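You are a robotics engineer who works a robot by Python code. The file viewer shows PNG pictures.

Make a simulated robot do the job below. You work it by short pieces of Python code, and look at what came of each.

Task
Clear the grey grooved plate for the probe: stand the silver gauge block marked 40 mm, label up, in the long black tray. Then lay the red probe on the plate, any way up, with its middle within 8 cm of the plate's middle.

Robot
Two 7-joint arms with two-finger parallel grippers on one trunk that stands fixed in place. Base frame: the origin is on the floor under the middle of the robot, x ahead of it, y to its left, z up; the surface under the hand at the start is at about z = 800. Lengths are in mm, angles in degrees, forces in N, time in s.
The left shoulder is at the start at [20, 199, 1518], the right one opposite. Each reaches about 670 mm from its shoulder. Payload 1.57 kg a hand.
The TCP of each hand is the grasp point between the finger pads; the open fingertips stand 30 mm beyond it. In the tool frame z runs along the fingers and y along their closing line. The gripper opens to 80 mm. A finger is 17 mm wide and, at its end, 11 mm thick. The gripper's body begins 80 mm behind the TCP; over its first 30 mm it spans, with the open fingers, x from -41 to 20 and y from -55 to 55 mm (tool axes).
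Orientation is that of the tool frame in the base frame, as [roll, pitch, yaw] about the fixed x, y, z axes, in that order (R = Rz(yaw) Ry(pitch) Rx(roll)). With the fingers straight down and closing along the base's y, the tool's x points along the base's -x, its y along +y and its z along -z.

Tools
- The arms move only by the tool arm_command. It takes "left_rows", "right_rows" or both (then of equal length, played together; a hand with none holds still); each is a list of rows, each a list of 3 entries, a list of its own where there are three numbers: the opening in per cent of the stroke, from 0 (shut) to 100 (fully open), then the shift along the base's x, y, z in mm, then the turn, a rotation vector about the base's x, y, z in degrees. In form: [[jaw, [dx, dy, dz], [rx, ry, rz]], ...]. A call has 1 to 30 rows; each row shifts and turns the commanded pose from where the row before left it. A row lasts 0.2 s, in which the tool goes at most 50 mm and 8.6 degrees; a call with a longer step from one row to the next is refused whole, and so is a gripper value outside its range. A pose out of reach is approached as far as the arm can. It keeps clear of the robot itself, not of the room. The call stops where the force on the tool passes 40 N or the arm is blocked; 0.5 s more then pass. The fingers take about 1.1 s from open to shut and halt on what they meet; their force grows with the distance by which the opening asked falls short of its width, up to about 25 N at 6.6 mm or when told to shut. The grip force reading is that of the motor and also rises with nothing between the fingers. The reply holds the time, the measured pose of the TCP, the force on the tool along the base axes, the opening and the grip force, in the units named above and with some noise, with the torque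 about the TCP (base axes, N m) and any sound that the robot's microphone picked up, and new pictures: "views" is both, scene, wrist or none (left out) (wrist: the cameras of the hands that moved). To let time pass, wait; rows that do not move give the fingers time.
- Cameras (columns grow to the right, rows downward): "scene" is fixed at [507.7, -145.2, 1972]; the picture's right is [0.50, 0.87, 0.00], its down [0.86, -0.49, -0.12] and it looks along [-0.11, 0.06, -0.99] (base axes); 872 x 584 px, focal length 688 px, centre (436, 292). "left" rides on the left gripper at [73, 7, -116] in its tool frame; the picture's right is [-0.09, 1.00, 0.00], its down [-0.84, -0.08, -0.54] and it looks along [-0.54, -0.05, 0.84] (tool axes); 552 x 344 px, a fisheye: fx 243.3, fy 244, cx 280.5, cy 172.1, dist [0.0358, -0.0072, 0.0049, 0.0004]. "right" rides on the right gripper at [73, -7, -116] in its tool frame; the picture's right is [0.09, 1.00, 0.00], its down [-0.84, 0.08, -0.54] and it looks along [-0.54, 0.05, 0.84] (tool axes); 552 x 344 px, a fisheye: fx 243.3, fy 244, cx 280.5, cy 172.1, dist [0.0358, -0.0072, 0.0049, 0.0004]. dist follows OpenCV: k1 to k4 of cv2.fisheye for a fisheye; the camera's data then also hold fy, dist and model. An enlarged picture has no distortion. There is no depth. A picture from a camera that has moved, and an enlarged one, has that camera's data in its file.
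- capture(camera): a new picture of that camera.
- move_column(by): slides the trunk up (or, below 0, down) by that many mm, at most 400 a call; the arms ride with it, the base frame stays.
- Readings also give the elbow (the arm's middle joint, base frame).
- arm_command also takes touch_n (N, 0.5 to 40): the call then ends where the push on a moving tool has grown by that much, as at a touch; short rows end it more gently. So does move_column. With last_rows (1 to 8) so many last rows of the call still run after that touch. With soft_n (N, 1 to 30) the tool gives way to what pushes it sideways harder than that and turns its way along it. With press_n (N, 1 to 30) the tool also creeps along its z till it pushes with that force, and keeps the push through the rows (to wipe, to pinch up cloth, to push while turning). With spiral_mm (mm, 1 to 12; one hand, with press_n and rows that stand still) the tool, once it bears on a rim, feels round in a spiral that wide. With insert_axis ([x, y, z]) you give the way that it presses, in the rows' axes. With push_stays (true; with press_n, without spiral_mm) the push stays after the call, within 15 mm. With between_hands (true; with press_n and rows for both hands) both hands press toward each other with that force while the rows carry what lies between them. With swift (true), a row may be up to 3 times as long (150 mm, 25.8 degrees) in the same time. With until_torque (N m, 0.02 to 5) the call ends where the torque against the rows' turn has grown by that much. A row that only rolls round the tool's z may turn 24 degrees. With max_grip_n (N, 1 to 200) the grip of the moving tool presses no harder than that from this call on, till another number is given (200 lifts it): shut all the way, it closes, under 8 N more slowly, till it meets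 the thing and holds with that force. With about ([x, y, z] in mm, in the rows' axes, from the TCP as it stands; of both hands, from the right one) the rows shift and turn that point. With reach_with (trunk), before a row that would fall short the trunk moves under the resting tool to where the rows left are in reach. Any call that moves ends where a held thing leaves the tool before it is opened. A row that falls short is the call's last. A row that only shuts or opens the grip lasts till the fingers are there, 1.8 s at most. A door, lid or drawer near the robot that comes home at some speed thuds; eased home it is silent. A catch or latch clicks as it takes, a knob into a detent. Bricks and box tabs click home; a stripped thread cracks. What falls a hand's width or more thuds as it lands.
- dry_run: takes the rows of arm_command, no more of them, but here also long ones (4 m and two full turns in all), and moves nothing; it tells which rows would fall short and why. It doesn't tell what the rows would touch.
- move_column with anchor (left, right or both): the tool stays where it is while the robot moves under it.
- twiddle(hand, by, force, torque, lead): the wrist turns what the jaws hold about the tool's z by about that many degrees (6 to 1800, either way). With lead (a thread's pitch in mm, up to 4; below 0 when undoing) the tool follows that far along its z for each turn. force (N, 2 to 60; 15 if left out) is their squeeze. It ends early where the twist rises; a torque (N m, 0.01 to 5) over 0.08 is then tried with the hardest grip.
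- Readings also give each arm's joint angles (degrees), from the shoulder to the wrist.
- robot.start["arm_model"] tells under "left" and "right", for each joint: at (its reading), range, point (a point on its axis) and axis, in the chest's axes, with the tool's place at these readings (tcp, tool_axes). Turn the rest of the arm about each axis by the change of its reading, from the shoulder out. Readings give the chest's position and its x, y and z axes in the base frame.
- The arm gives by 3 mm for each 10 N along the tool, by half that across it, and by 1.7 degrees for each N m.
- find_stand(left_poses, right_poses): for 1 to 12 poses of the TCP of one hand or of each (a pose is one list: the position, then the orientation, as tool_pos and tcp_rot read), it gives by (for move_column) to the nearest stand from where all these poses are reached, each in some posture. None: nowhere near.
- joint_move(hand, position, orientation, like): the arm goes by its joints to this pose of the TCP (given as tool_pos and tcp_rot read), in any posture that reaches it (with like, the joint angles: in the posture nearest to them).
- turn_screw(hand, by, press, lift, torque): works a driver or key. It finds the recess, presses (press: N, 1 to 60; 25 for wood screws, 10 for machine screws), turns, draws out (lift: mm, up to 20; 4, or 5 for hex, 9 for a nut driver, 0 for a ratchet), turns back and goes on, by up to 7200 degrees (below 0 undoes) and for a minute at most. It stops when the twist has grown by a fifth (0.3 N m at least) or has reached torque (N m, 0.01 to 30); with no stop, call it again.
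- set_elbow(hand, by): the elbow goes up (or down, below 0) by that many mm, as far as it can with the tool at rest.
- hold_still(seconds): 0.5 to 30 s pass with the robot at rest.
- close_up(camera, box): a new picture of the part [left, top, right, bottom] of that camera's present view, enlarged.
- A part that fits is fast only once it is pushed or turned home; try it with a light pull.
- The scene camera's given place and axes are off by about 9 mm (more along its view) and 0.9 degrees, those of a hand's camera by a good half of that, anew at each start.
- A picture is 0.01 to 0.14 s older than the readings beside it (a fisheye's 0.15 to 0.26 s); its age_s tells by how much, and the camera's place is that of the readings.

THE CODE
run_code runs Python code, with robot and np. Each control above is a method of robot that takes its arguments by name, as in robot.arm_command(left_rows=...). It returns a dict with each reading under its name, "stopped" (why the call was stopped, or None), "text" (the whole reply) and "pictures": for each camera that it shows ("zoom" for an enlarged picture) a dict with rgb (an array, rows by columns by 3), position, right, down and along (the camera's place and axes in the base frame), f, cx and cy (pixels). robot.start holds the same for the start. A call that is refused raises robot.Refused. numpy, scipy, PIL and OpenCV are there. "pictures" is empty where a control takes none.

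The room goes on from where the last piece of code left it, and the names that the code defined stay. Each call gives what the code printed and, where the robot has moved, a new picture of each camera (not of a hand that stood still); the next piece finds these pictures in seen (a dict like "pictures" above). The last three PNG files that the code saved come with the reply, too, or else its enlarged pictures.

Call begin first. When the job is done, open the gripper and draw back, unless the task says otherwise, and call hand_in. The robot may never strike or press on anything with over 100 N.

Request:
begin()

```text
The code runs in /workdir/runs/start0.
clock: 0.0
left_tool_pos: [397.2, 295.3, 1240.2]
left_tcp_rot: [-180.0, 0.0, 180.0]
left_ft_force: [-0.4, -0.5, 0.0]
left_torque: [-0.01, 0.02, 0.0]
left_width: 80.2
left_finger_force: 0.1
left_joint angles: [56.2, 44.4, -49.4, 75.8, 63.3, -98.1, 21.0]
left_elbow: [183.7, 350.7, 1429.7]
right_tool_pos: [225.4, -266.9, 1098.1]
right_tcp_rot: [-180.0, -0.1, -179.9]
right_ft_force: [0.5, 0.2, 0.2]
right_torque: [0.01, -0.02, -0.02]
right_width: 80.2
right_finger_force: 0.0
right_joint angles: [-6.5, 43.1, -18.9, 111.9, 37.3, -88.2, 28.3]
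right_elbow: [24.5, -357.9, 1335.8]
trunk travel left (down, up): [-893.0, 347.0]
chest position: [0.9, -0.4, 1518.4]
chest axes: [[1.0, 0.0, 0.0], [0.0, 1.0, 0.0], [0.0, 0.0, 1.0]]
at 0 s; pictures: scene, right, left
```

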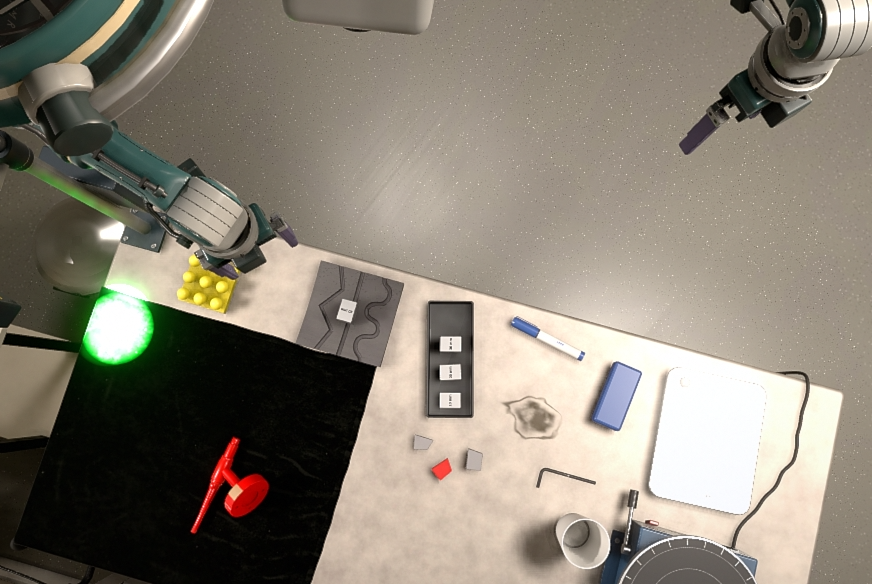

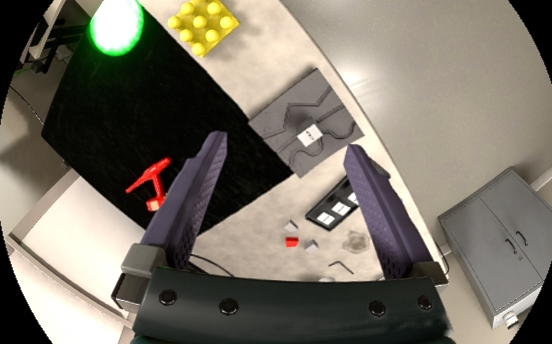

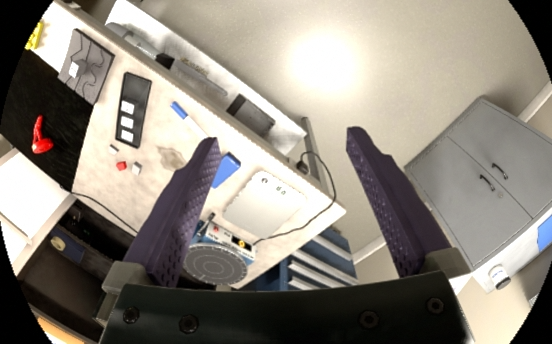

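```python
from PIL import Image
print({k:(v if k not in ('pictures','arm_model','text') else '...') for k,v in robot.start.items()})
print(robot.start['arm_model'])
for k,v in robot.start['pictures'].items():
    print(k,{a:b for a,b in v.items() if a!='rgb'})
r=robot.close_up(camera='scene',box=[285,245,425,375]); Image.fromarray(r['pictures']['zoom']['rgb']).save('a.png')
print(r['text']); print({a:b for a,b in r['pictures']['zoom'].items() if a!='rgb'})
r=robot.close_up(camera='scene',box=[385,290,515,430]); Image.fromarray(r['pictures']['zoom']['rgb']).save('b.png')
r=robot.close_up(camera='scene',box=[165,420,305,550]); Image.fromarray(r['pictures']['zoom']['rgb']).save('c.png')
```

```text
{'stopped': None, 'text': '...', 'clock': 0.0, 'left_tool_pos': [397.2, 295.3, 1240.2], 'left_tcp_rot': [-180.0, 0.0, 180.0], 'left_ft_force': [-0.4, -0.5, 0.0], 'left_torque': [-0.01, 0.02, 0.0], 'left_width': 80.2, 'left_finger_force': 0.1, 'left_joint angles': [56.2, 44.4, -49.4, 75.8, 63.3, -98.1, 21.0], 'left_elbow': [183.7, 350.7, 1429.7], 'right_tool_pos': [225.4, -266.9, 1098.1], 'right_tcp_rot': [-180.0, -0.1, -179.9], 'right_ft_force': [0.5, 0.2, 0.2], 'right_torque': [0.01, -0.02, -0.02], 'right_width': 80.2, 'right_finger_force': 0.0, 'right_joint angles': [-6.5, 43.1, -18.9, 111.9, 37.3, -88.2, 28.3], 'right_elbow': [24.5, -357.9, 1335.8], 'trunk travel left (down, up)': [-893.0, 347.0], 'chest position': [0.9, -0.4, 1518.4], 'chest axes': [[1.0, 0.0, 0.0], [0.0, 1.0, 0.0], [0.0, 0.0, 1.0]], 'pictures': '...', 'arm_model': '...'}
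{'left': {'at': [56.2, 44.42, -49.38, 75.82, 63.27, -98.09, 20.96], 'range': [[-66.0, 170.0], [-23.0, 147.0], [-147.0, 147.0], [2.0, 144.0], [-164.0, 164.0], [-115.0, 115.0], [-172.0, 172.0]], 'point': [[20.0, 137.8, 0.0], [20.0, 198.9, 0.0], [62.6, 249.2, -28.5], [183.0, 352.2, -88.6], [258.3, 348.4, -90.3], [397.1, 295.2, -69.2], [397.1, 295.2, -124.2]], 'axis': [[0.0, -1.0, 0.0], [0.5563, 0.0, 0.831], [-0.5935, -0.7, 0.3973], [-0.0435, -0.465, -0.8843], [-0.9245, 0.3541, -0.1407], [-0.3577, -0.9338, 0.0], [-0.0001, 0.0, 1.0]], 'slides': [False, False, False, False, False, False, False], 'tcp': [397.1, 295.2, -279.2], 'tool_axes': [[-1.0, 0.0, -0.0001], [0.0, 1.0, 0.0], [0.0001, 0.0, -1.0]]}, 'right': {'at': [-6.49, 43.14, -18.88, 111.93, 37.3, -88.17, 28.27], 'range': [[-66.0, 170.0], [-23.0, 147.0], [-147.0, 147.0], [2.0, 144.0], [-164.0, 164.0], [-115.0, 115.0], [-172.0, 172.0]], 'point': [[20.0, -137.8, 0.0], [20.0, -198.9, 0.0], [14.1, -248.0, -52.0], [24.3, -356.3, -182.0], [93.4, -337.1, -205.1], [225.4, -265.9, -209.9], [225.4, -265.9, -264.9]], 'axis': [[0.0, -1.0, 0.0], [-0.9936, 0.0, 0.113], [-0.0824, -0.6837, -0.7251], [0.3946, -0.6905, 0.6062], [0.8797, 0.4744, -0.0323], [0.4747, -0.8801, 0.0007], [0.0, -0.0008, -1.0]], 'slides': [False, False, False, False, False, False, False], 'tcp': [225.4, -266.0, -419.9], 'tool_axes': [[-1.0, -0.0012, 0.0], [-0.0012, 1.0, -0.0008], [0.0, -0.0008, -1.0]]}}
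scene {'position': array([ 507.7, -145.2, 1972. ]), 'right': array([0.4966, 0.868 , 0.    ]), 'down': array([ 0.8616, -0.4929, -0.1211]), 'along': array([-0.1051,  0.0601, -0.9926]), 'f': 688.3, 'cx': 436.0, 'cy': 292.0, 'age_s': 0.031}
right {'position': array([ 152.6, -273. , 1214.6]), 'right': array([-0.0943,  0.9955, -0.001 ]), 'down': array([0.8366, 0.0798, 0.5419]), 'along': array([ 0.5396,  0.0503, -0.8404]), 'f': 243.3, 'cx': 280.5, 'cy': 172.1, 'fy': 244.0, 'dist': array([ 0.0358, -0.0072,  0.0049,  0.0004]), 'model': 'fisheye', 'age_s': 0.214}
left {'position': array([ 325. ,  303.1, 1355.7]), 'right': array([ 9.150e-02,  9.958e-01, -4.000e-04]), 'down': array([ 0.8368, -0.0768,  0.5422]), 'along': array([ 0.5398, -0.05  , -0.8403]), 'f': 243.3, 'cx': 280.5, 'cy': 172.1, 'fy': 244.0, 'dist': array([ 0.0358, -0.0072,  0.0049,  0.0004]), 'model': 'fisheye', 'age_s': 0.209}
4.49 times; it has an f, cx and cy of its own
{'position': array([ 507.7, -145.2, 1972. ]), 'right': array([0.4966, 0.868 , 0.    ]), 'down': array([ 0.8616, -0.4929, -0.1211]), 'along': array([-0.1051,  0.0601, -0.9926]), 'f': 3091.9, 'cx': 799.9, 'cy': 211.1, 'age_s': 0.031}
at 0 s; pictures: a.png, b.png, c.png
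```

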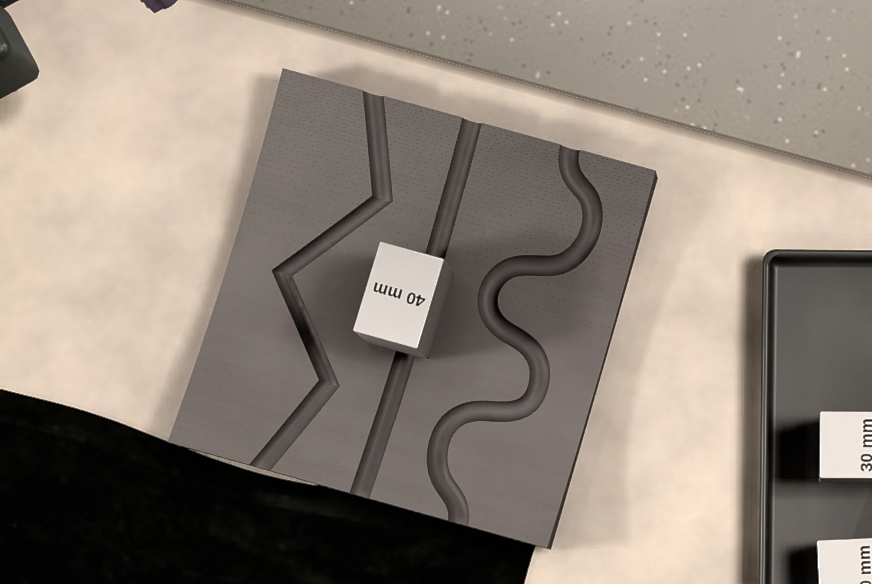

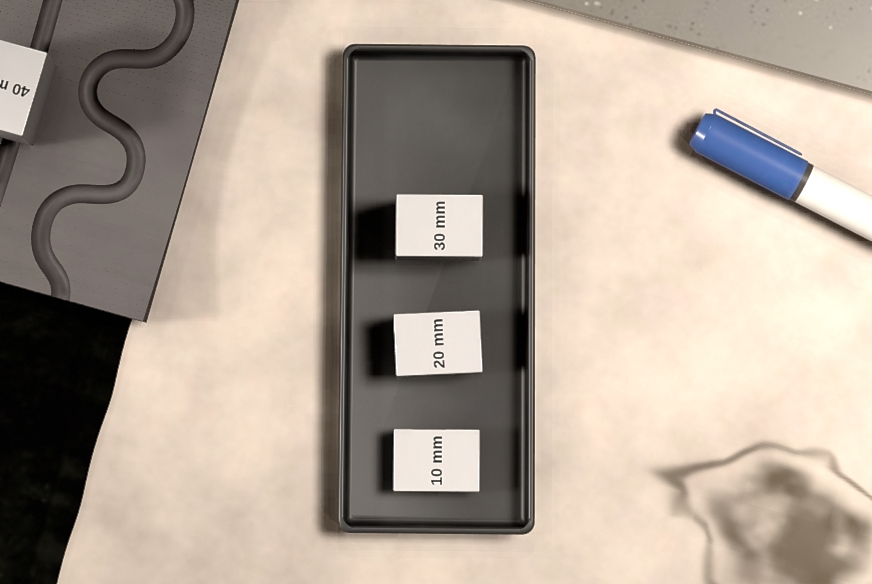

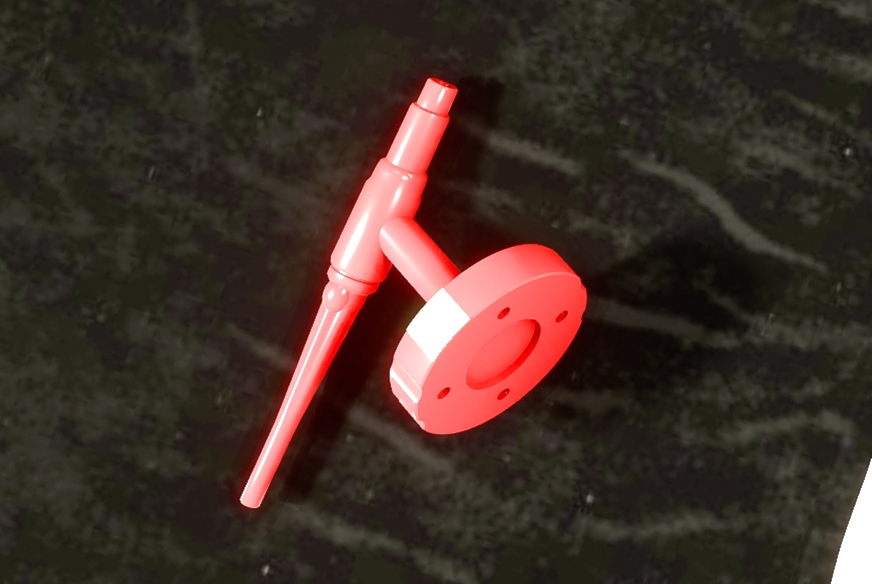

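```python
import cv2
from scipy.spatial.transform import Rotation as Rot
def ray(p,u,v):
    if p.get('model')=='fisheye':
        K=np.array([[p['f'],0,p['cx']],[0,p['fy'],p['cy']],[0,0,1]])
        x,y=cv2.fisheye.undistortPoints(np.array([[[u,v]]],float),K,np.array(p['dist'],float))[0,0]
    else:
        x,y=(u-p['cx'])/p['f'],(v-p['cy'])/p['f']
    d=np.array(p['along'])+x*np.array(p['right'])+y*np.array(p['down'])
    return np.array(p['position'],float),d/np.linalg.norm(d)
def onz(p,u,v,z):
    o,d=ray(p,u,v); return o+d*(z-o[2])/d[2]
def proj(p,P):
    P=np.array(P,float)-p['position']
    c=np.array([P@p['right'],P@p['down'],P@p['along']])
    if p.get('model')=='fisheye':
        K=np.array([[p['f'],0,p['cx']],[0,p['fy'],p['cy']],[0,0,1]])
        return cv2.fisheye.distortPoints(np.array([[c[:2]/c[2]]]),K,np.array(p['dist'],float))[0,0]
    return np.array([p['cx']+p['f']*c[0]/c[2],p['cy']+p['f']*c[1]/c[2]])
def tri(obs):
    A=np.zeros((3,3));b=np.zeros(3)
    rs=[ray(*o) for o in obs]
    for o,d in rs:
        M=np.eye(3)-np.outer(d,d);A+=M;b+=M@o
    P=np.linalg.solve(A,b)
    return P,[round(float(np.linalg.norm(np.cross(P-o,d))),1) for o,d in rs]
np.set_printoptions(precision=1,suppress=True)
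S=robot.start['pictures']['scene'];R0=robot.start['pictures']['right'];L0=robot.start['pictures']['left']
za=robot.close_up(camera='scene',box=[285,245,425,375])['pictures']['zoom']
zb=robot.close_up(camera='scene',box=[385,290,515,430])['pictures']['zoom']
zc=robot.close_up(camera='scene',box=[165,420,305,550])['pictures']['zoom']
print('plate',[onz(za,*q,810) for q in [(283,69),(656,171),(550,548),(169,441)]])
print('block',[onz(za,*q,850) for q in [(381,242),(444,259),(417,349),(353,331)]])
print('tray',[onz(zb,*q,812) for q in [(344,45),(536,46),(534,533),(340,531)]])
print('b30',[onz(zb,*q,833) for q in [(397,195),(482,195),(482,256),(396,256)]])
print('probe',[onz(zc,*q,810) for q in [(442,82),(250,503),(395,235)]],onz(zc,503,354,835))
print(tri([(S,347,310),(R0,310,134),(L0,74,69)]))
print(tri([(S,442,468),(R0,292,242),(L0,121,166)]))
print(tri([(S,236,438),(R0,169,160)]))
print(tri([(S,193,532),(R0,127,191)]))
```

```text
plate [array([ 239.6, -218.6,  810. ]), array([ 344.3, -114.6,  810. ]), array([ 448.4, -218.9,  810. ]), array([ 342.5, -323.5,  810. ])]
block [array([ 322.8, -215.7,  850. ]), array([ 339.7, -198.7,  850. ]), array([ 363.6, -223.2,  850. ]), array([ 346.3, -240.2,  850. ])]
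tray [array([391.1, -94.3, 812. ]), array([430.2, -26.8, 812. ]), array([ 598.5, -125.4,  812. ]), array([ 559.4, -192.1,  812. ])]
b30 [array([ 455.7, -106.6,  833. ]), array([472.4, -77.3, 833. ]), array([493.3, -89.4, 833. ]), array([ 476.4, -118.9,  833. ])]
probe [array([ 432.3, -483.5,  810. ]), array([ 530.6, -614. ,  810. ]), array([ 472.5, -524.1,  810. ])] [ 529.3 -501.8  835. ]
(array([ 317.3, -215.2,  840.3]), [23.7, 8.2, 19.3])
(array([ 628.1, -208.6,  802.5]), [16.4, 9.8, 15.2])
(array([ 428.7, -496.3,  771.9]), [1.5, 1.5])
(array([ 529. , -631.9,  777.9]), [4.2, 4.2])
at 0 s; pictures: 005_zoom.png, 006_zoom.png, 007_zoom.png
```

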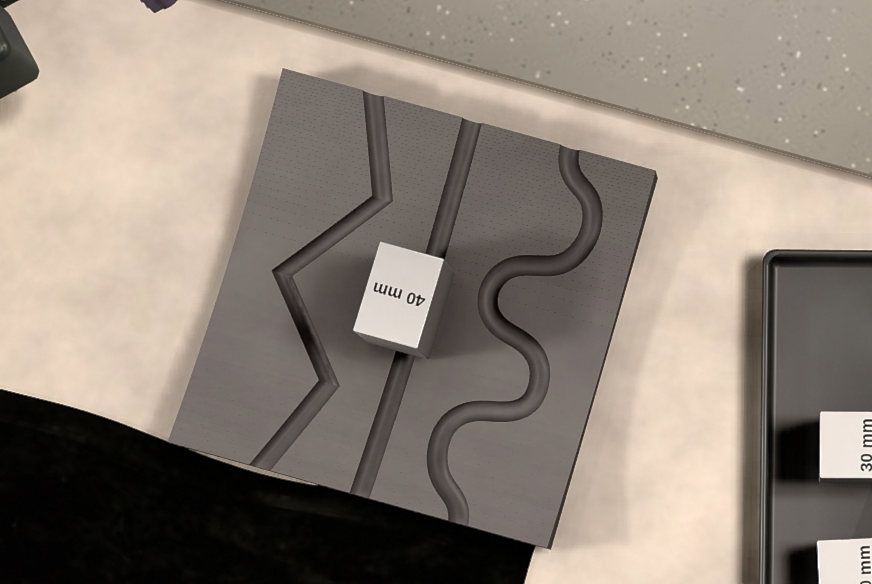

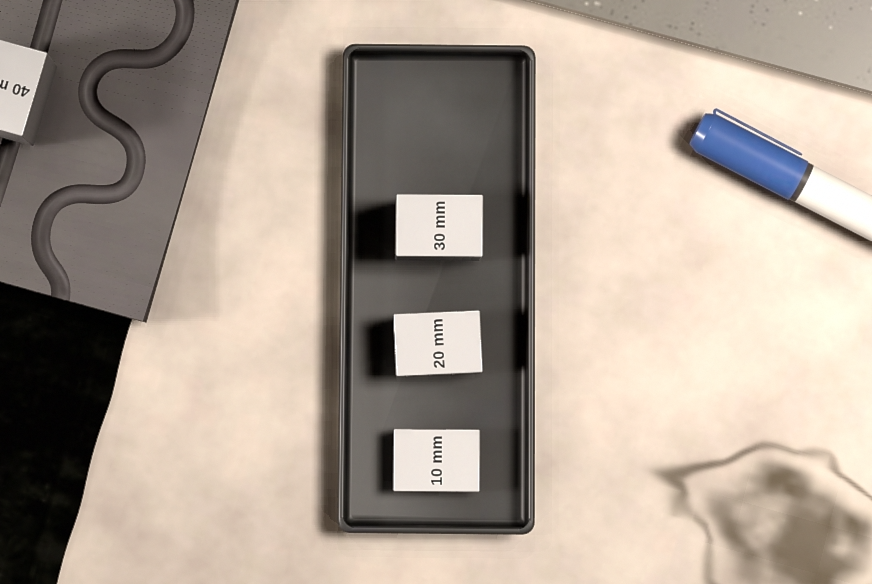

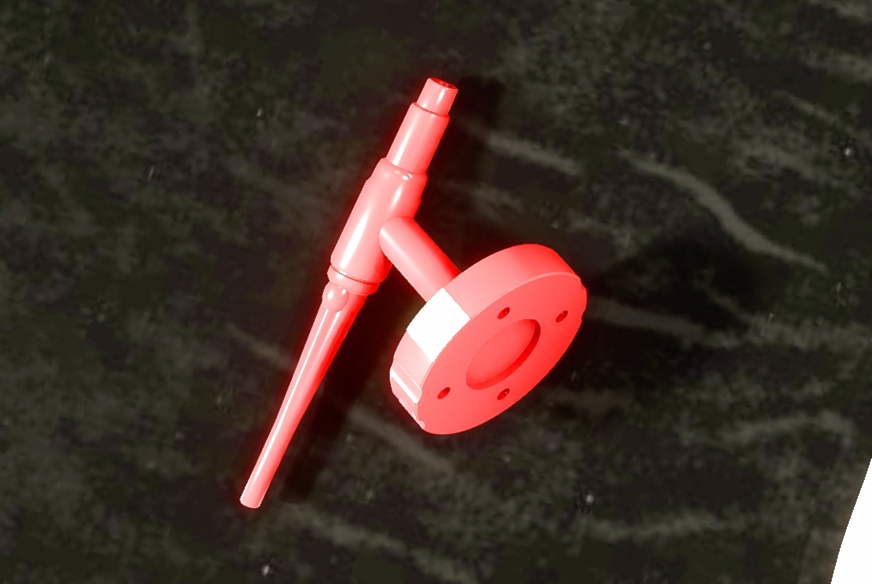

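```python
r=robot.close_up(camera='scene',box=[0,0,440,380]); Image.fromarray(r['pictures']['zoom']['rgb']).save('a.png')
r=robot.close_up(camera='right',box=[0,0,280,240]); Image.fromarray(r['pictures']['zoom']['rgb']).save('b.png')
r=robot.close_up(camera='left',box=[10,0,330,240]); Image.fromarray(r['pictures']['zoom']['rgb']).save('c.png')
def eul(R): return [float(a) for a in Rot.from_matrix(R).as_euler('xyz',degrees=True)]
def mat(e): return Rot.from_euler('xyz',e,degrees=True).as_matrix()
Rdown=mat([180,0,180])
def Rz(a): return Rot.from_euler('z',a,degrees=True).as_matrix()
print(robot.find_stand(right_poses=[[335,-220,850]+eul(Rz(44)@Rdown),[335,-220,950]+eul(Rz(44)@Rdown),[440,-80,840]+eul(Rz(-30)@Rdown),[440,-80,950]+eul(Rz(-30)@Rdown)])['text'])
print('table edge',onz(S,403,272,800),onz(S,842,391,800),onz(S,130,215,800), 'lamp',onz(S,142,240,800))
```

```text
by: None
table edge [ 325.3 -106.3  800. ] [869.4 436.4 800. ] [   2.2 -469.2  800. ] lamp [  52.1 -471.   800. ]
at 0 s; pictures: scene, a.png, b.png, c.png
```

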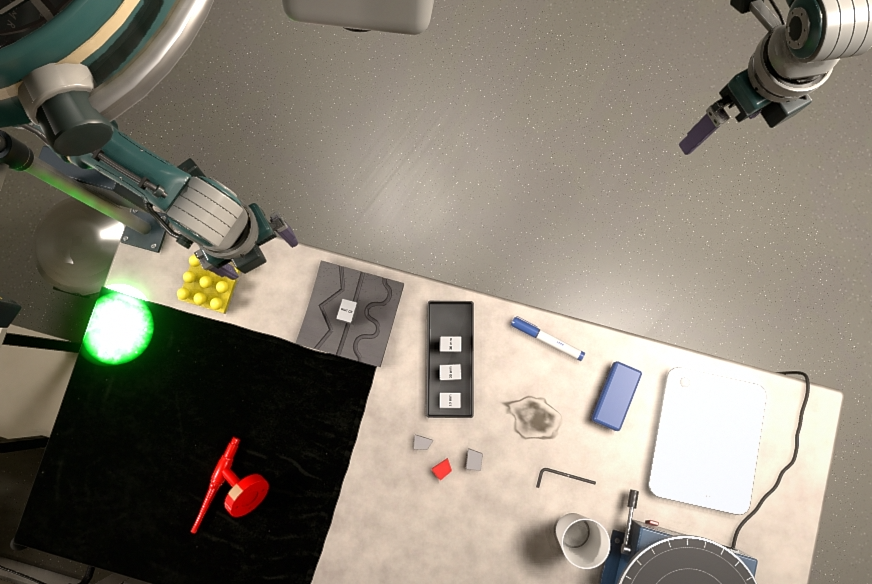

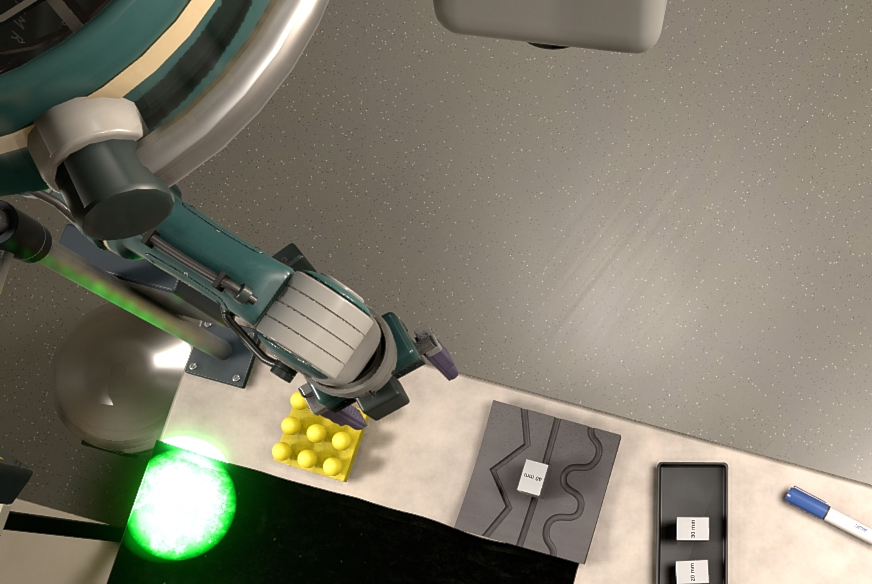

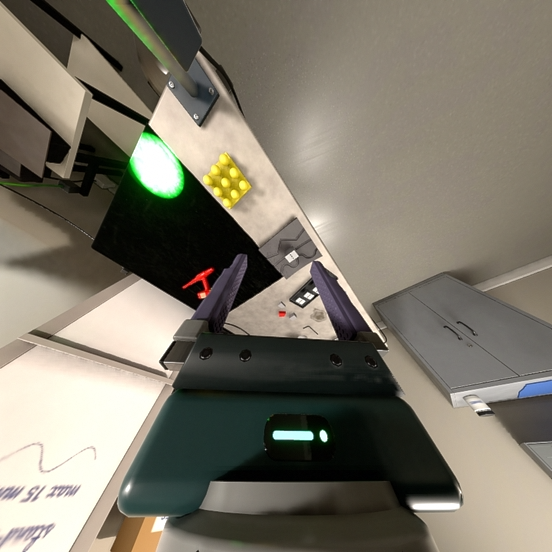

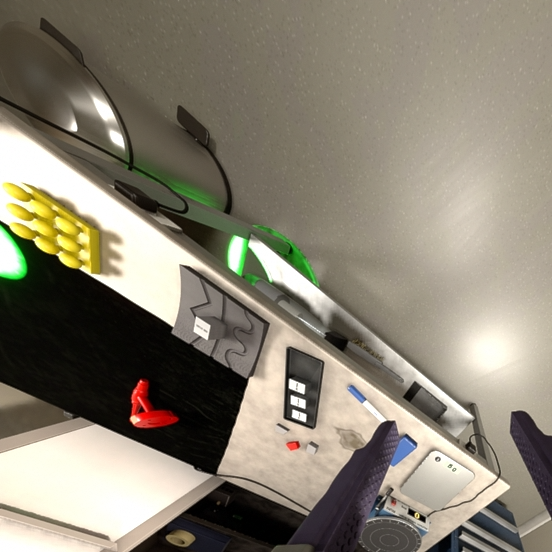

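```python
for z in range(800,1500,100): print(z,proj(S,[52,-471,z]))
print('spot',onz(S,118,326,800))
for z in [1000,1100,1200,1300]: print(z,onz(S,5,312,z))
for P,a in [([335,-220,850],44),([335,-220,950],44),([440,-80,840],-30),([440,-80,950],-30),([420,-70,850],-30),([400,-70,850],-30),([335,-220,850],-46),([440,-80,850],60)]:
    print(P,a,robot.find_stand(right_poses=[P+eul(Rz(a)@Rdown)])['text'],'| left',robot.find_stand(left_poses=[P+eul(Rz(a)@Rdown)])['text'])
```

```text
800 [141.9 239.9]
900 [115.2 227.6]
1000 [ 83.2 212.8]
1100 [ 44.  194.6]
1200 [ -5. 172.]
1300 [-67.9 142.9]
1400 [-151.9  104. ]
spot [ 165.  -573.9  800. ]
1000 [ 126.1 -630.9 1000. ]
1100 [ 165.4 -580.9 1100. ]
1200 [ 204.7 -531.  1200. ]
1300 [ 243.9 -481.  1300. ]
[335, -220, 850] 44 by: -300.0 | left by: None
[335, -220, 950] 44 by: -200.0 | left by: None
[440, -80, 840] -30 by: -500.0 | left by: None
[440, -80, 950] -30 by: -400.0 | left by: None
[420, -70, 850] -30 by: -400.0 | left by: None
[400, -70, 850] -30 by: -400.0 | left by: None
[335, -220, 850] -46 by: -300.0 | left by: None
[440, -80, 850] 60 by: -500.0 | left by: None
at 0 s; pictures: scene
```

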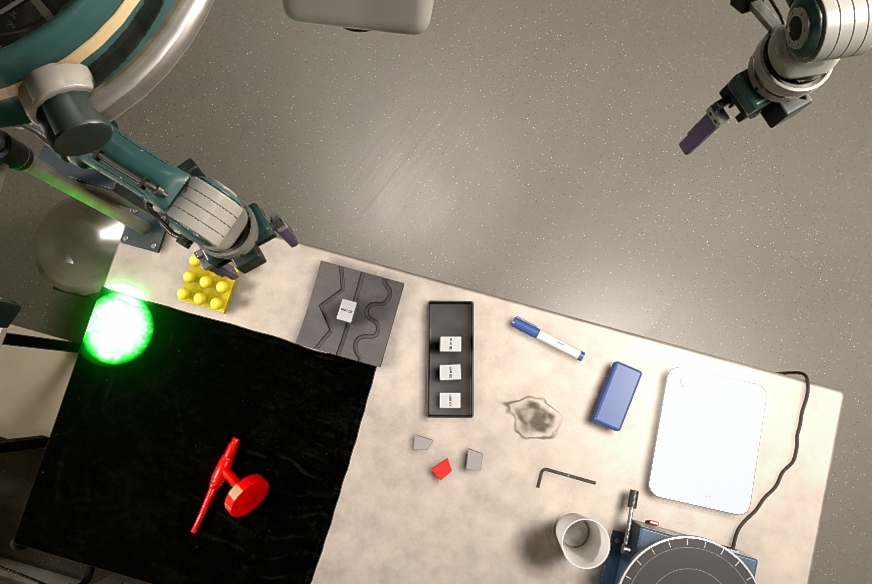

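```python
st={'r':robot.start}
JAW={'right':100,'left':100}
def upd(r):
    st['r']=r; return r
def pose(h='right'):
    r=st['r']; return np.array(r[h+'_tool_pos'],float),mat(r[h+'_tcp_rot'])
def rep(r=None,h='right'):
    r=r or st['r']
    print('t',r.get('clock'),'stop',r['stopped'],'| pos',r[h+'_tool_pos'],'rot',r[h+'_tcp_rot'],'F',r[h+'_ft_force'],'T',r[h+'_torque'],'w',r[h+'_width'],'gf',r[h+'_finger_force'],'\n   elbow',r[h+'_elbow'],'q',r[h+'_joint angles'],'chest',r.get('chest position'))
def mkrows(P=None,R=None,h='right',jaw=None,step=25,astep=6,frm=None):
    p0,R0_=frm or pose(h)
    d=np.zeros(3) if P is None else np.array(P,float)-p0
    rv=np.zeros(3) if R is None else Rot.from_matrix(R@R0_.T).as_rotvec(degrees=True)
    n=int(max(1,np.ceil(np.linalg.norm(d)/step),np.ceil(np.linalg.norm(rv)/astep)))
    j=JAW[h] if jaw is None else jaw
    return [[j,[float(x) for x in d/n],[float(x) for x in rv/n]] for _ in range(n)]
def go(P=None,R=None,h='right',jaw=None,step=25,astep=6,views='none',**kw):
    rows=mkrows(P,R,h,jaw,step,astep)
    if jaw is not None: JAW[h]=jaw
    for i in range(0,len(rows),30):
        r=upd(robot.arm_command(**{h+'_rows':rows[i:i+30]},views=views,**kw))
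        if r['stopped']: break
    rep(r,h); return r
def dry(P=None,R=None,h='right',**kw):
    print(robot.dry_run(**{h+'_rows':mkrows(P,R,h,**kw)[:30]})['text'])
dry([340,-200,1130],Rdown)
r=go([340,-200,1130],Rdown); print(r['text'])
```

```text
every row is in reach
t 1.7 stop None | pos [341.0, -200.8, 1130.3] rot [-179.9, -0.2, -180.0] F [-0.5, -0.1, -0.5] T [-0.02, 0.02, 0.01] w 80.2 gf 0.1 
   elbow [136.3, -284.2, 1327.2] q [25.7, 24.6, -30.0, 88.2, 33.3, -99.5, 26.5] chest [0.9, -0.4, 1518.4]
clock: 1.7
left_tool_pos: [397.2, 295.4, 1240.2]
left_tcp_rot: [-180.0, 0.0, 180.0]
left_ft_force: [-1.1, -0.6, -0.3]
left_torque: [0.0, -0.03, 0.01]
left_width: 80.2
left_finger_force: 0.1
left_joint angles: [56.2, 44.4, -49.4, 75.9, 63.2, -98.1, 21.0]
left_elbow: [183.7, 350.7, 1429.7]
right_tool_pos: [341.0, -200.8, 1130.3]
right_tcp_rot: [-179.9, -0.2, -180.0]
right_ft_force: [-0.5, -0.1, -0.5]
right_torque: [-0.02, 0.02, 0.01]
right_width: 80.2
right_finger_force: 0.1
right_joint angles: [25.7, 24.6, -30.0, 88.2, 33.3, -99.5, 26.5]
right_elbow: [136.3, -284.2, 1327.2]
right joints allow a turn about the tool's z of: [180.0, -220.0]
trunk travel left (down, up): [-893.0, 347.0]
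chest position: [0.9, -0.4, 1518.4]
chest axes: [[1.0, 0.0, 0.0], [0.0, 1.0, 0.0], [0.0, 0.0, 1.0]]
at 2 s; pictures: scene, right
```

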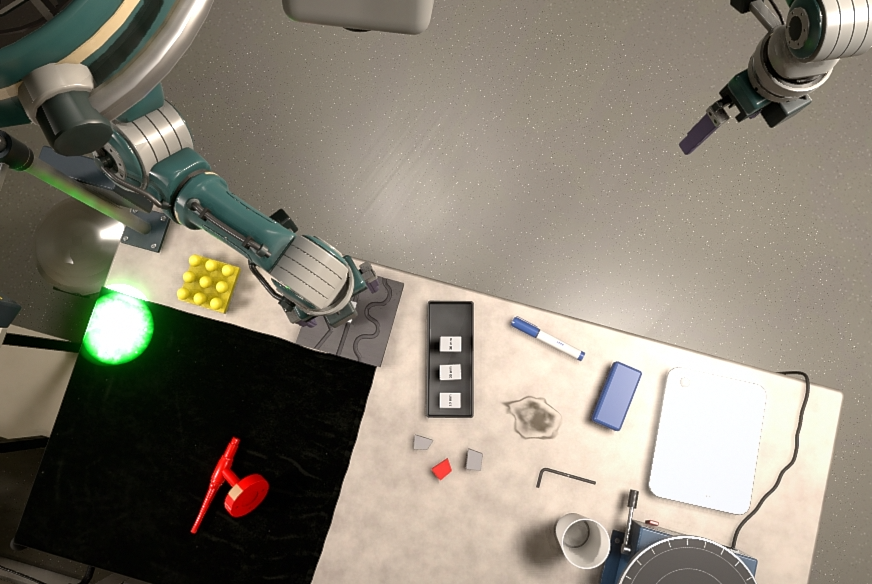

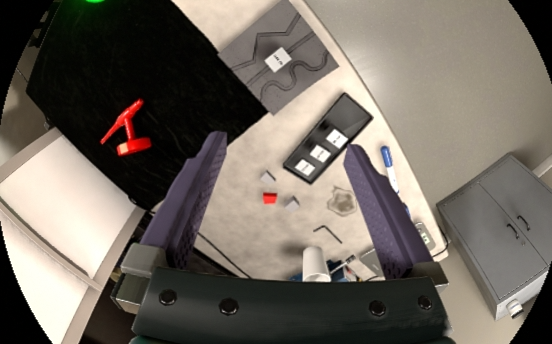

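```python
views=[]
def snap(box=None,cam='right',name=None):
    p=(robot.capture(camera=cam)['pictures'][cam] if box is None else robot.close_up(camera=cam,box=box)['pictures']['zoom'])
    if name: Image.fromarray(p['rgb']).save(name)
    return p
V1=seen['right']
r=upd(robot.move_column(by=-150)); rep()
```

```text
t 4.1 stop None | pos [340.8, -201.0, 981.8] rot [-179.8, 0.0, -179.9] F [0.1, -0.3, -0.3] T [-0.01, -0.01, 0.01] w 80.2 gf 0.0 
   elbow [134.4, -284.9, 1178.5] q [25.4, 24.7, -29.9, 88.5, 33.2, -99.4, 26.5] chest [-0.5, -0.6, 1369.0]
at 4 s; pictures: scene, right, left
```

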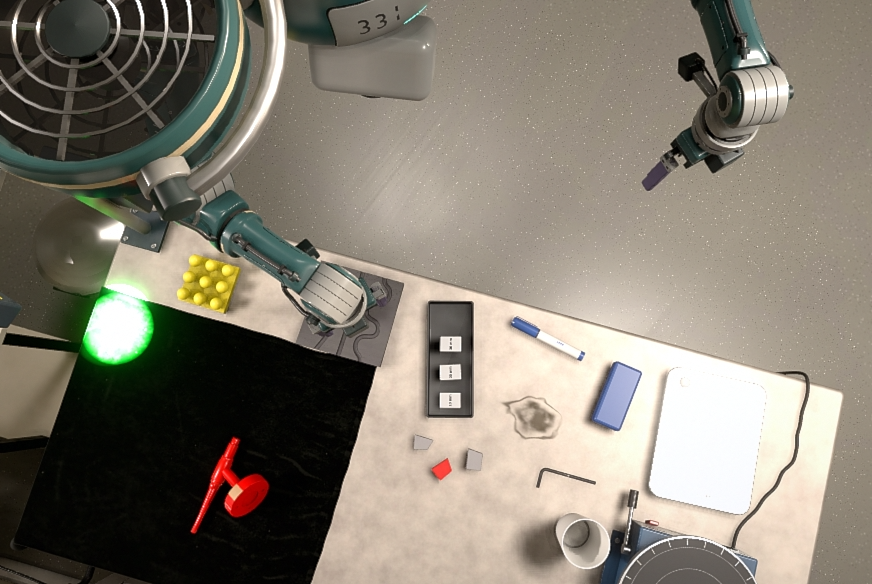

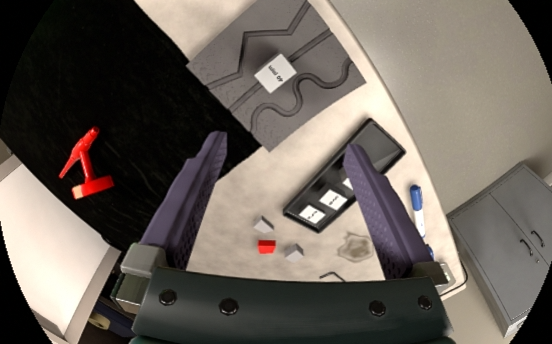

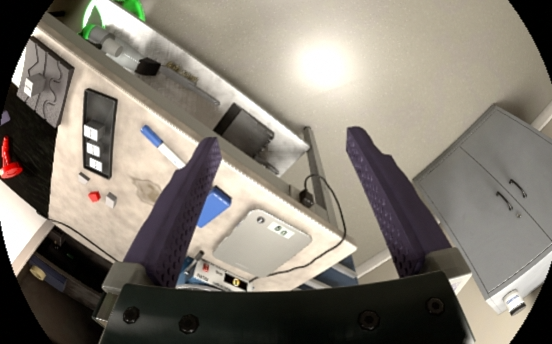

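```python
V2=seen['right']; S2=dict(S); S2['position']=S['position']+np.array([1.4,0,149.5])
print('ear end',tri([(S,83,131),(S2,180,203)]))
print('box corner',tri([(S,425,32),(S2,426,99)]))
for z in [1600,1700,1750,1800]:
    print(z,'fan centre',onz(S2,76,28,z),'rim',onz(S2,100,195,z),onz(S2,0,165,z),onz(S2,285,30,z))
print('block',tri([(V1,277.5,59),(V2,275,73),(R0,310,134)]))
z=snap([190,0,370,160],name='a.png')
```

```text
ear end (array([ 300., -247., 1614.]), [1.8, 1.8])
box corner (array([ 243.8,   -5.6, 1402.4]), [0.3, 0.3])
1600 fan centre [ 125.9 -258.1 1600. ] rim [ 258.4 -302.5 1600. ] [ 198.1 -359.5 1600. ] [ 210.5 -113.6 1600. ]
1700 fan centre [ 199.3 -236.5 1700. ] rim [ 306.5 -272.3 1700. ] [ 257.7 -318.4 1700. ] [ 267.7 -119.7 1700. ]
1750 fan centre [ 236.1 -225.6 1750. ] rim [ 330.5 -257.2 1750. ] [ 287.5 -297.9 1750. ] [ 296.4 -122.7 1750. ]
1800 fan centre [ 272.8 -214.8 1800. ] rim [ 354.6 -242.1 1800. ] [ 317.4 -277.3 1800. ] [ 325.  -125.7 1800. ]
block (array([ 312.5, -208.5,  840.6]), [0.6, 0.7, 0.1])
at 4 s; pictures: a.png
```

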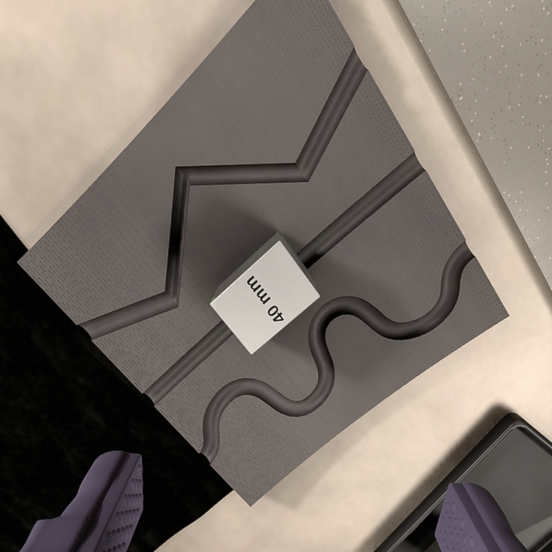

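```python
Z2=z
r=upd(robot.move_column(by=-170,anchor='right')); rep(); rep(h='left')
```

```text
t 7.0 stop None | pos [340.9, -201.0, 982.3] rot [-179.8, 0.0, -179.9] F [0.6, -0.2, -0.3] T [0.01, 0.0, 0.04] w 80.2 gf 0.0 
   elbow [192.1, -340.8, 1108.4] q [55.6, 40.6, -44.9, 105.5, 68.7, -115.4, 49.7] chest [-0.4, 0.5, 1199.7]
t 7.0 stop None | pos [397.9, 295.4, 919.6] rot [-180.0, 0.0, 180.0] F [0.2, 1.1, 0.3] T [0.01, 0.0, 0.03] w 80.2 gf 0.1 
   elbow [182.4, 354.9, 1114.0] q [56.2, 44.4, -49.7, 75.7, 63.3, -97.8, 21.0] chest [-0.4, 0.5, 1199.7]
at 7 s; pictures: scene, left
```

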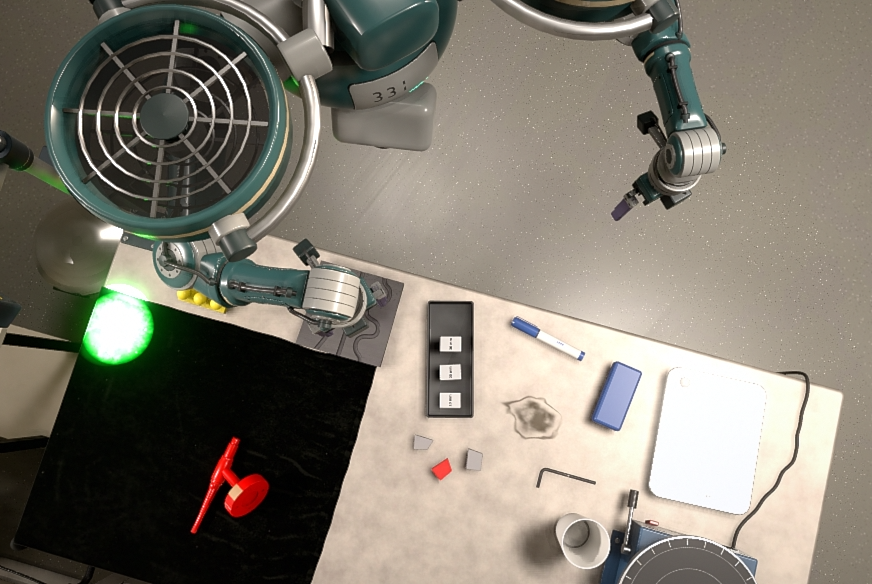

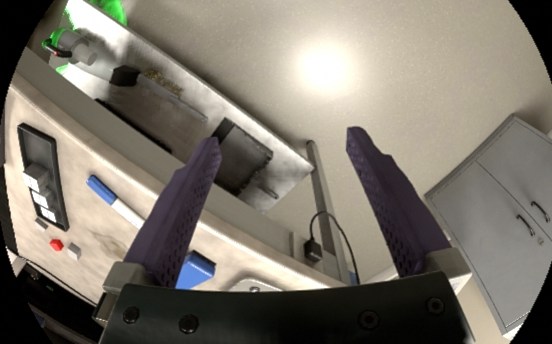

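```python
S3=dict(S); S3['position']=S['position']+np.array([1.4,0,318.7])
c,e=tri([(S2,76,28),(S3,164,116)]); print('fan centre (start frame)',c,e)
print('ear',tri([(S,83,131),(S2,180,203),(S3,241,246)]))
for q in [(47,120),(75,195),(160,238),(85,35),(283,115)]:
    P=onz(S3,*q,c[2]); print(q,P,np.linalg.norm(P-c).round())
print('post base',onz(S,144,225,805))
for z in [1100,1150,1200]: print(onz(S,12,152,z))
r=robot.close_up(camera='scene',box=[0,0,340,340]); Image.fromarray(r['pictures']['zoom']['rgb']).save('a.png')
def Rlean(yaw,lean):  # lean: fingers tip outward (away from the camera side)
    return Rz(yaw)@Rot.from_euler('y',-lean,degrees=True).as_matrix()@Rdown
print(Rlean(0,15)[:,2].round(2))
for P,R in [([310,-210,930],Rlean(44,0)),([310,-210,850],Rlean(44,0)),([410,-70,850],Rlean(-30,0)),([410,-70,850],Rlean(-30,15)),([410,-70,900],Rlean(-30,15)),([410,-70,850],Rlean(-30,25))]:
    dry(P,R)
```

```text
fan centre (start frame) [ 156.7 -250.1 1641.7] [1.0, 1.0]
ear (array([ 299.1, -248.6, 1611.4]), [2.8, 0.7, 2.2])
(47, 120) [ 103.7 -352.4 1641.7] 115.0
(75, 195) [ 185.1 -361.9 1641.7] 115.0
(160, 238) [ 263.6 -309.8 1641.7] 122.0
(85, 35) [  43.2 -281.2 1641.7] 118.0
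(283, 115) [ 214.1 -149.3 1641.7] 116.0
post base [  32.2 -454.7  805. ]
[ -20.4 -482.4 1100. ]
[   9.8 -463.1 1150. ]
[  40.1 -443.8 1200. ]
[ 0.3  0.  -1. ]
every row is in reach
every row is in reach
every row is in reach
every row is in reach
every row is in reach
every row is in reach
at 7 s; pictures: scene, a.png
```

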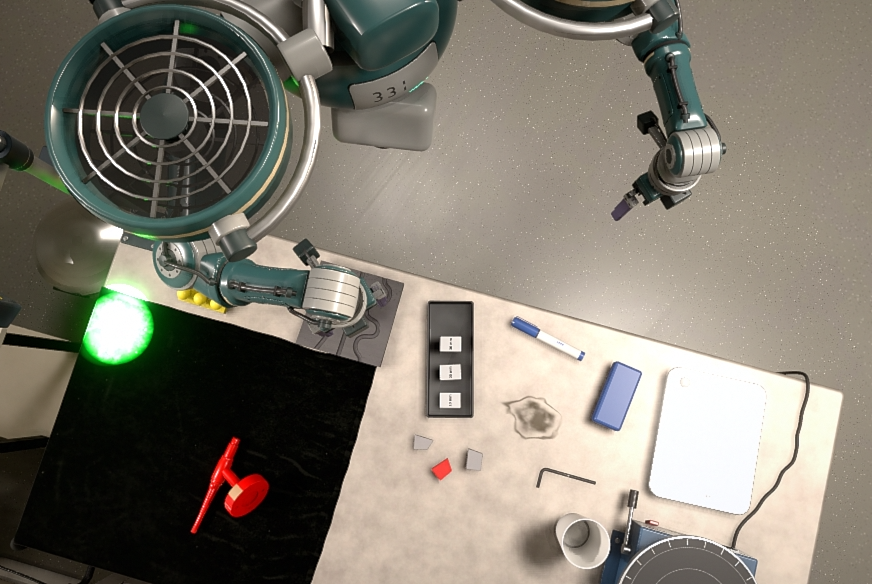

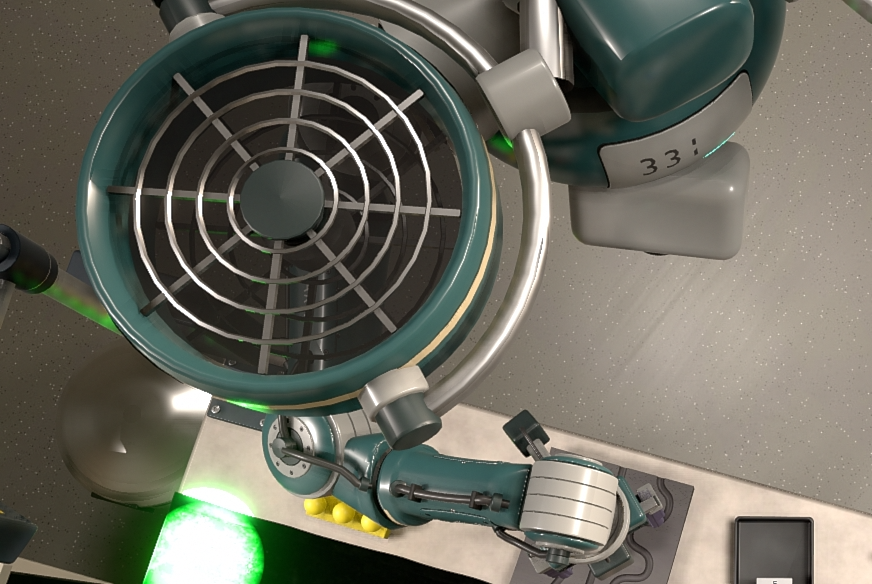

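```python
def zoom_at(P,half=45,cam='right',name=None):
    p=snap(cam=cam); u,v=proj(p,P)
    W,H=p['rgb'].shape[1],p['rgb'].shape[0]
    box=[int(max(0,u-half)),int(max(0,v-half)),int(min(W,u+half)),int(min(H,v+half))]
    z=snap(box,cam,name); z['tool']=pose(cam) if cam!='scene' else None
    return z
B=[312.5,-208.5,840]
Z2['tool']=(np.array([340.8,-201.0,981.8]),mat([-179.8,0,-179.9]))
cal=[]
for i,(P,yaw) in enumerate([([330,-190,940],-35),([320,-210,935],0),([300,-215,930],44),([340,-190,930],75)]):
    go(P,Rlean(yaw,0)); upd(robot.hold_still(seconds=0.5))
    cal.append(zoom_at(B,55))
Image.fromarray(np.vstack([np.hstack([c['rgb'] for c in cal[:2]]),np.hstack([c['rgb'] for c in cal[2:]])])).save('a.png')
```

```text
t 8.7 stop None | pos [329.8, -190.8, 939.5] rot [179.9, 0.4, 144.8] F [-0.2, -0.8, -0.6] T [-0.02, -0.03, 0.0] w 80.2 gf 0.2 
   elbow [183.9, -353.6, 1112.2] q [57.8, 45.5, -59.6, 108.1, 70.3, -102.1, 89.7] chest [0.1, -0.1, 1199.3]
t 10.8 stop None | pos [318.9, -209.4, 935.2] rot [179.9, -0.2, -180.0] F [-0.1, 0.5, 0.6] T [-0.03, 0.01, 0.02] w 80.2 gf 0.1 
   elbow [170.6, -368.7, 1117.7] q [57.6, 51.0, -61.4, 110.6, 72.3, -98.8, 53.1] chest [0.1, -0.1, 1199.3]
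t 13.2 stop None | pos [301.8, -214.7, 930.5] rot [179.9, 0.0, -135.6] F [-0.8, 1.0, -0.3] T [-0.03, 0.01, 0.0] w 80.2 gf 0.1 
   elbow [157.7, -383.3, 1127.0] q [57.2, 55.6, -64.1, 116.2, 73.2, -95.9, 11.2] chest [0.1, -0.1, 1199.3]
t 15.4 stop None | pos [338.8, -188.8, 928.9] rot [-179.8, -0.4, -104.7] F [0.0, -0.4, 0.1] T [-0.03, -0.02, 0.0] w 80.2 gf 0.0 
   elbow [187.7, -354.8, 1120.1] q [62.4, 45.3, -67.8, 104.5, 71.7, -96.6, -20.8] chest [0.1, -0.1, 1199.3]
at 16 s; pictures: scene, right, a.png
```

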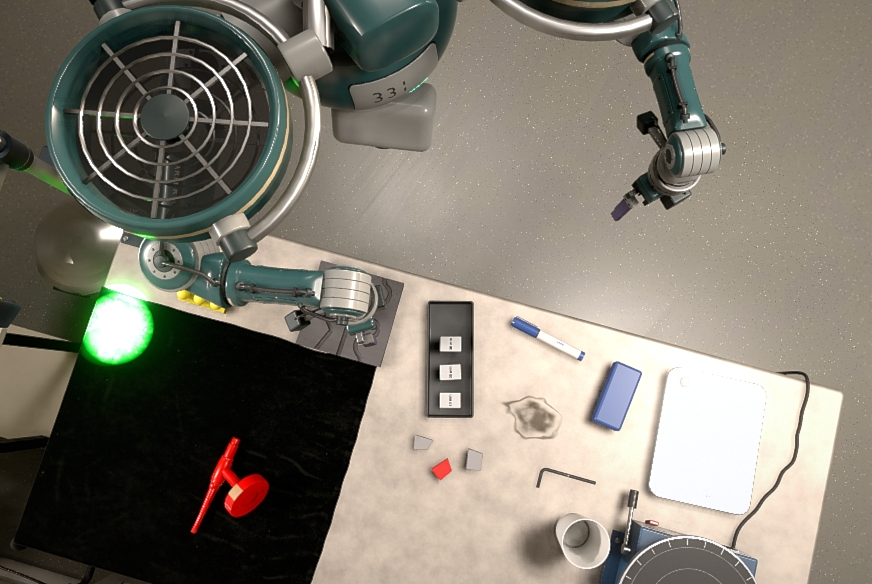

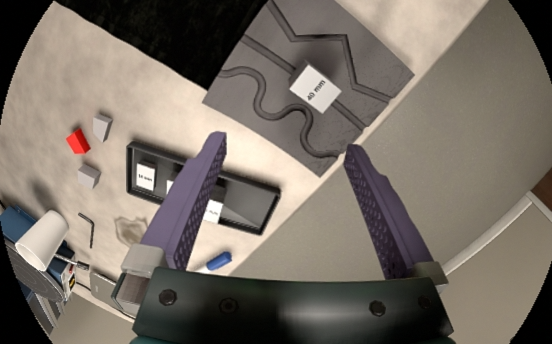

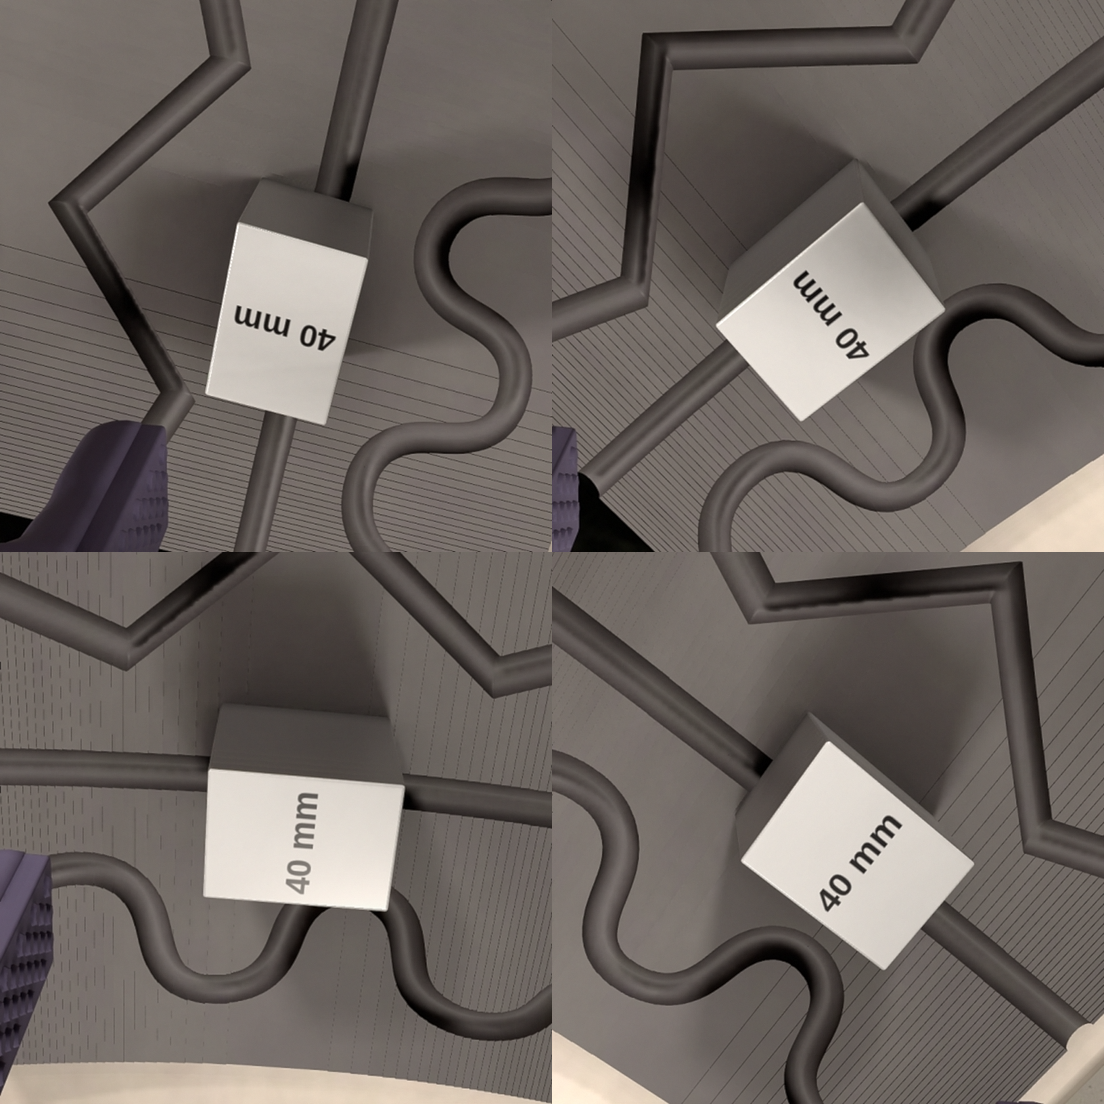

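```python
from scipy.optimize import least_squares
off=[(0,0),(552,0),(0,552),(552,552),(0,0)]
VW=cal+[Z2]
obs={'TL':[(325,424),(802,420),(204,896),(742,862),(251,353)],
'TR':[(206,393),(717,325),(209,769),(828,741),(210,301)],
'BR':[(238,223),(863,203),(404,786),(974,863),(280,240)],
'BL':[(367,259),(944,310),(387,910),(885,969),(319,295)],
'A':[(50,202),(643,33),None,(1022,562),(176,167)],
'B':[(250,66),(917,62),(495,697),(1026,851),(309,181)],
'C':[(194,399),(648,304),(128,669),(750,623),(179,306)],
'BRb':[(260,179),(858,158),(388,717),None,None],
'TRb':[None,(729,268),(220,704),(809,712),None]}
OB={k:[(VW[i],q[0]-off[i][0],q[1]-off[i][1]) for i,q in enumerate(v) if q] for k,v in obs.items()}
for k in OB: print(k,tri(OB[k]))
def corr(p,x):
    Rt=p['tool'][1]; q=dict(p)
    dR=Rt@Rot.from_rotvec(x[3:6],degrees=True).as_matrix()@Rt.T
    q['position']=np.array(p['position'])+Rt@x[:3]
    for a in ('right','down','along'): q[a]=dR@np.array(p[a])
    return q
def ba(OB):
    ks=list(OB); x0=np.concatenate([np.zeros(6)]+[tri(OB[k])[0] for k in ks])
    def f(x):
        res=[x[:3]/3.5,x[3:6]/0.4]
        for i,k in enumerate(ks):
            P=x[6+3*i:9+3*i]
            for p,u,v in OB[k]:
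                o,d=ray(corr(p,x),u,v); res.append(np.cross(P-o,d)/0.6)
        return np.concatenate(res)
    s=least_squares(f,x0); 
    print('cam',s.x[:6].round(2).tolist(),'rms',np.sqrt(np.mean(s.fun[6:]**2))*0.6)
    return s.x[:6],{k:s.x[6+3*i:9+3*i] for i,k in enumerate(ks)}
CX,PT=ba(OB)
for k in PT: print(k,PT[k])
ctr=np.mean([PT[k] for k in ('TL','TR','BR','BL')],0)
lg=(PT['BL']+PT['BR']-PT['TL']-PT['TR'])/2; sh=(PT['TL']+PT['BL']-PT['TR']-PT['BR'])/2
print(ctr,lg,np.linalg.norm(lg),np.degrees(np.arctan2(lg[1],lg[0])),sh,np.linalg.norm(sh),np.degrees(np.arctan2(sh[1],sh[0])))
```

```text
TL (array([ 329.6, -212.9,  854.9]), [3.2, 2.1, 3.6, 3.2, 1.6])
TR (array([ 312.3, -230. ,  854.8]), [3.3, 2.3, 3.6, 3.2, 1.2])
BR (array([ 288.7, -205.8,  855.2]), [3.1, 2.2, 3.7, 3.4, 1.8])
BL (array([ 305.8, -188.9,  855.1]), [3.2, 2.2, 3.7, 3.3, 1.6])
A (array([ 271.3, -248. ,  819.1]), [2.6, 0.5, 4.0, 0.9])
B (array([ 270. , -196. ,  817.4]), [3.0, 2.1, 3.8, 3.5, 2.1])
C (array([ 321.9, -247.4,  816.8]), [2.9, 2.1, 3.8, 3.4, 2.1])
BRb (array([ 289.7, -205.8,  812.4]), [2.6, 1.9, 4.0])
TRb (array([ 310.6, -231.2,  819.8]), [3.6, 2.4, 1.3])
cam [4.41, -5.57, 0.54, 0.03, -0.32, -0.5] rms 0.41077812840429323
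TL [ 330.8 -217.2  846.1]
TR [ 312.9 -235.1  845.8]
BR [ 288.1 -209.9  846. ]
BL [ 305.7 -192.3  846.1]
A [ 269.5 -254.8  804.9]
B [ 268.6 -199.9  807. ]
C [ 323.2 -253.   806.7]
BRb [ 288.2 -210.3  806. ]
TRb [ 313.5 -235.5  807.4]
[ 309.4 -213.6  846. ] [-25.  25.   0.] 35.33289612234097 134.9692146318147 [17.8 17.8  0.2] 25.123640840983334 44.99412034820037
at 16 s; pictures: none, as the robot has not moved
```

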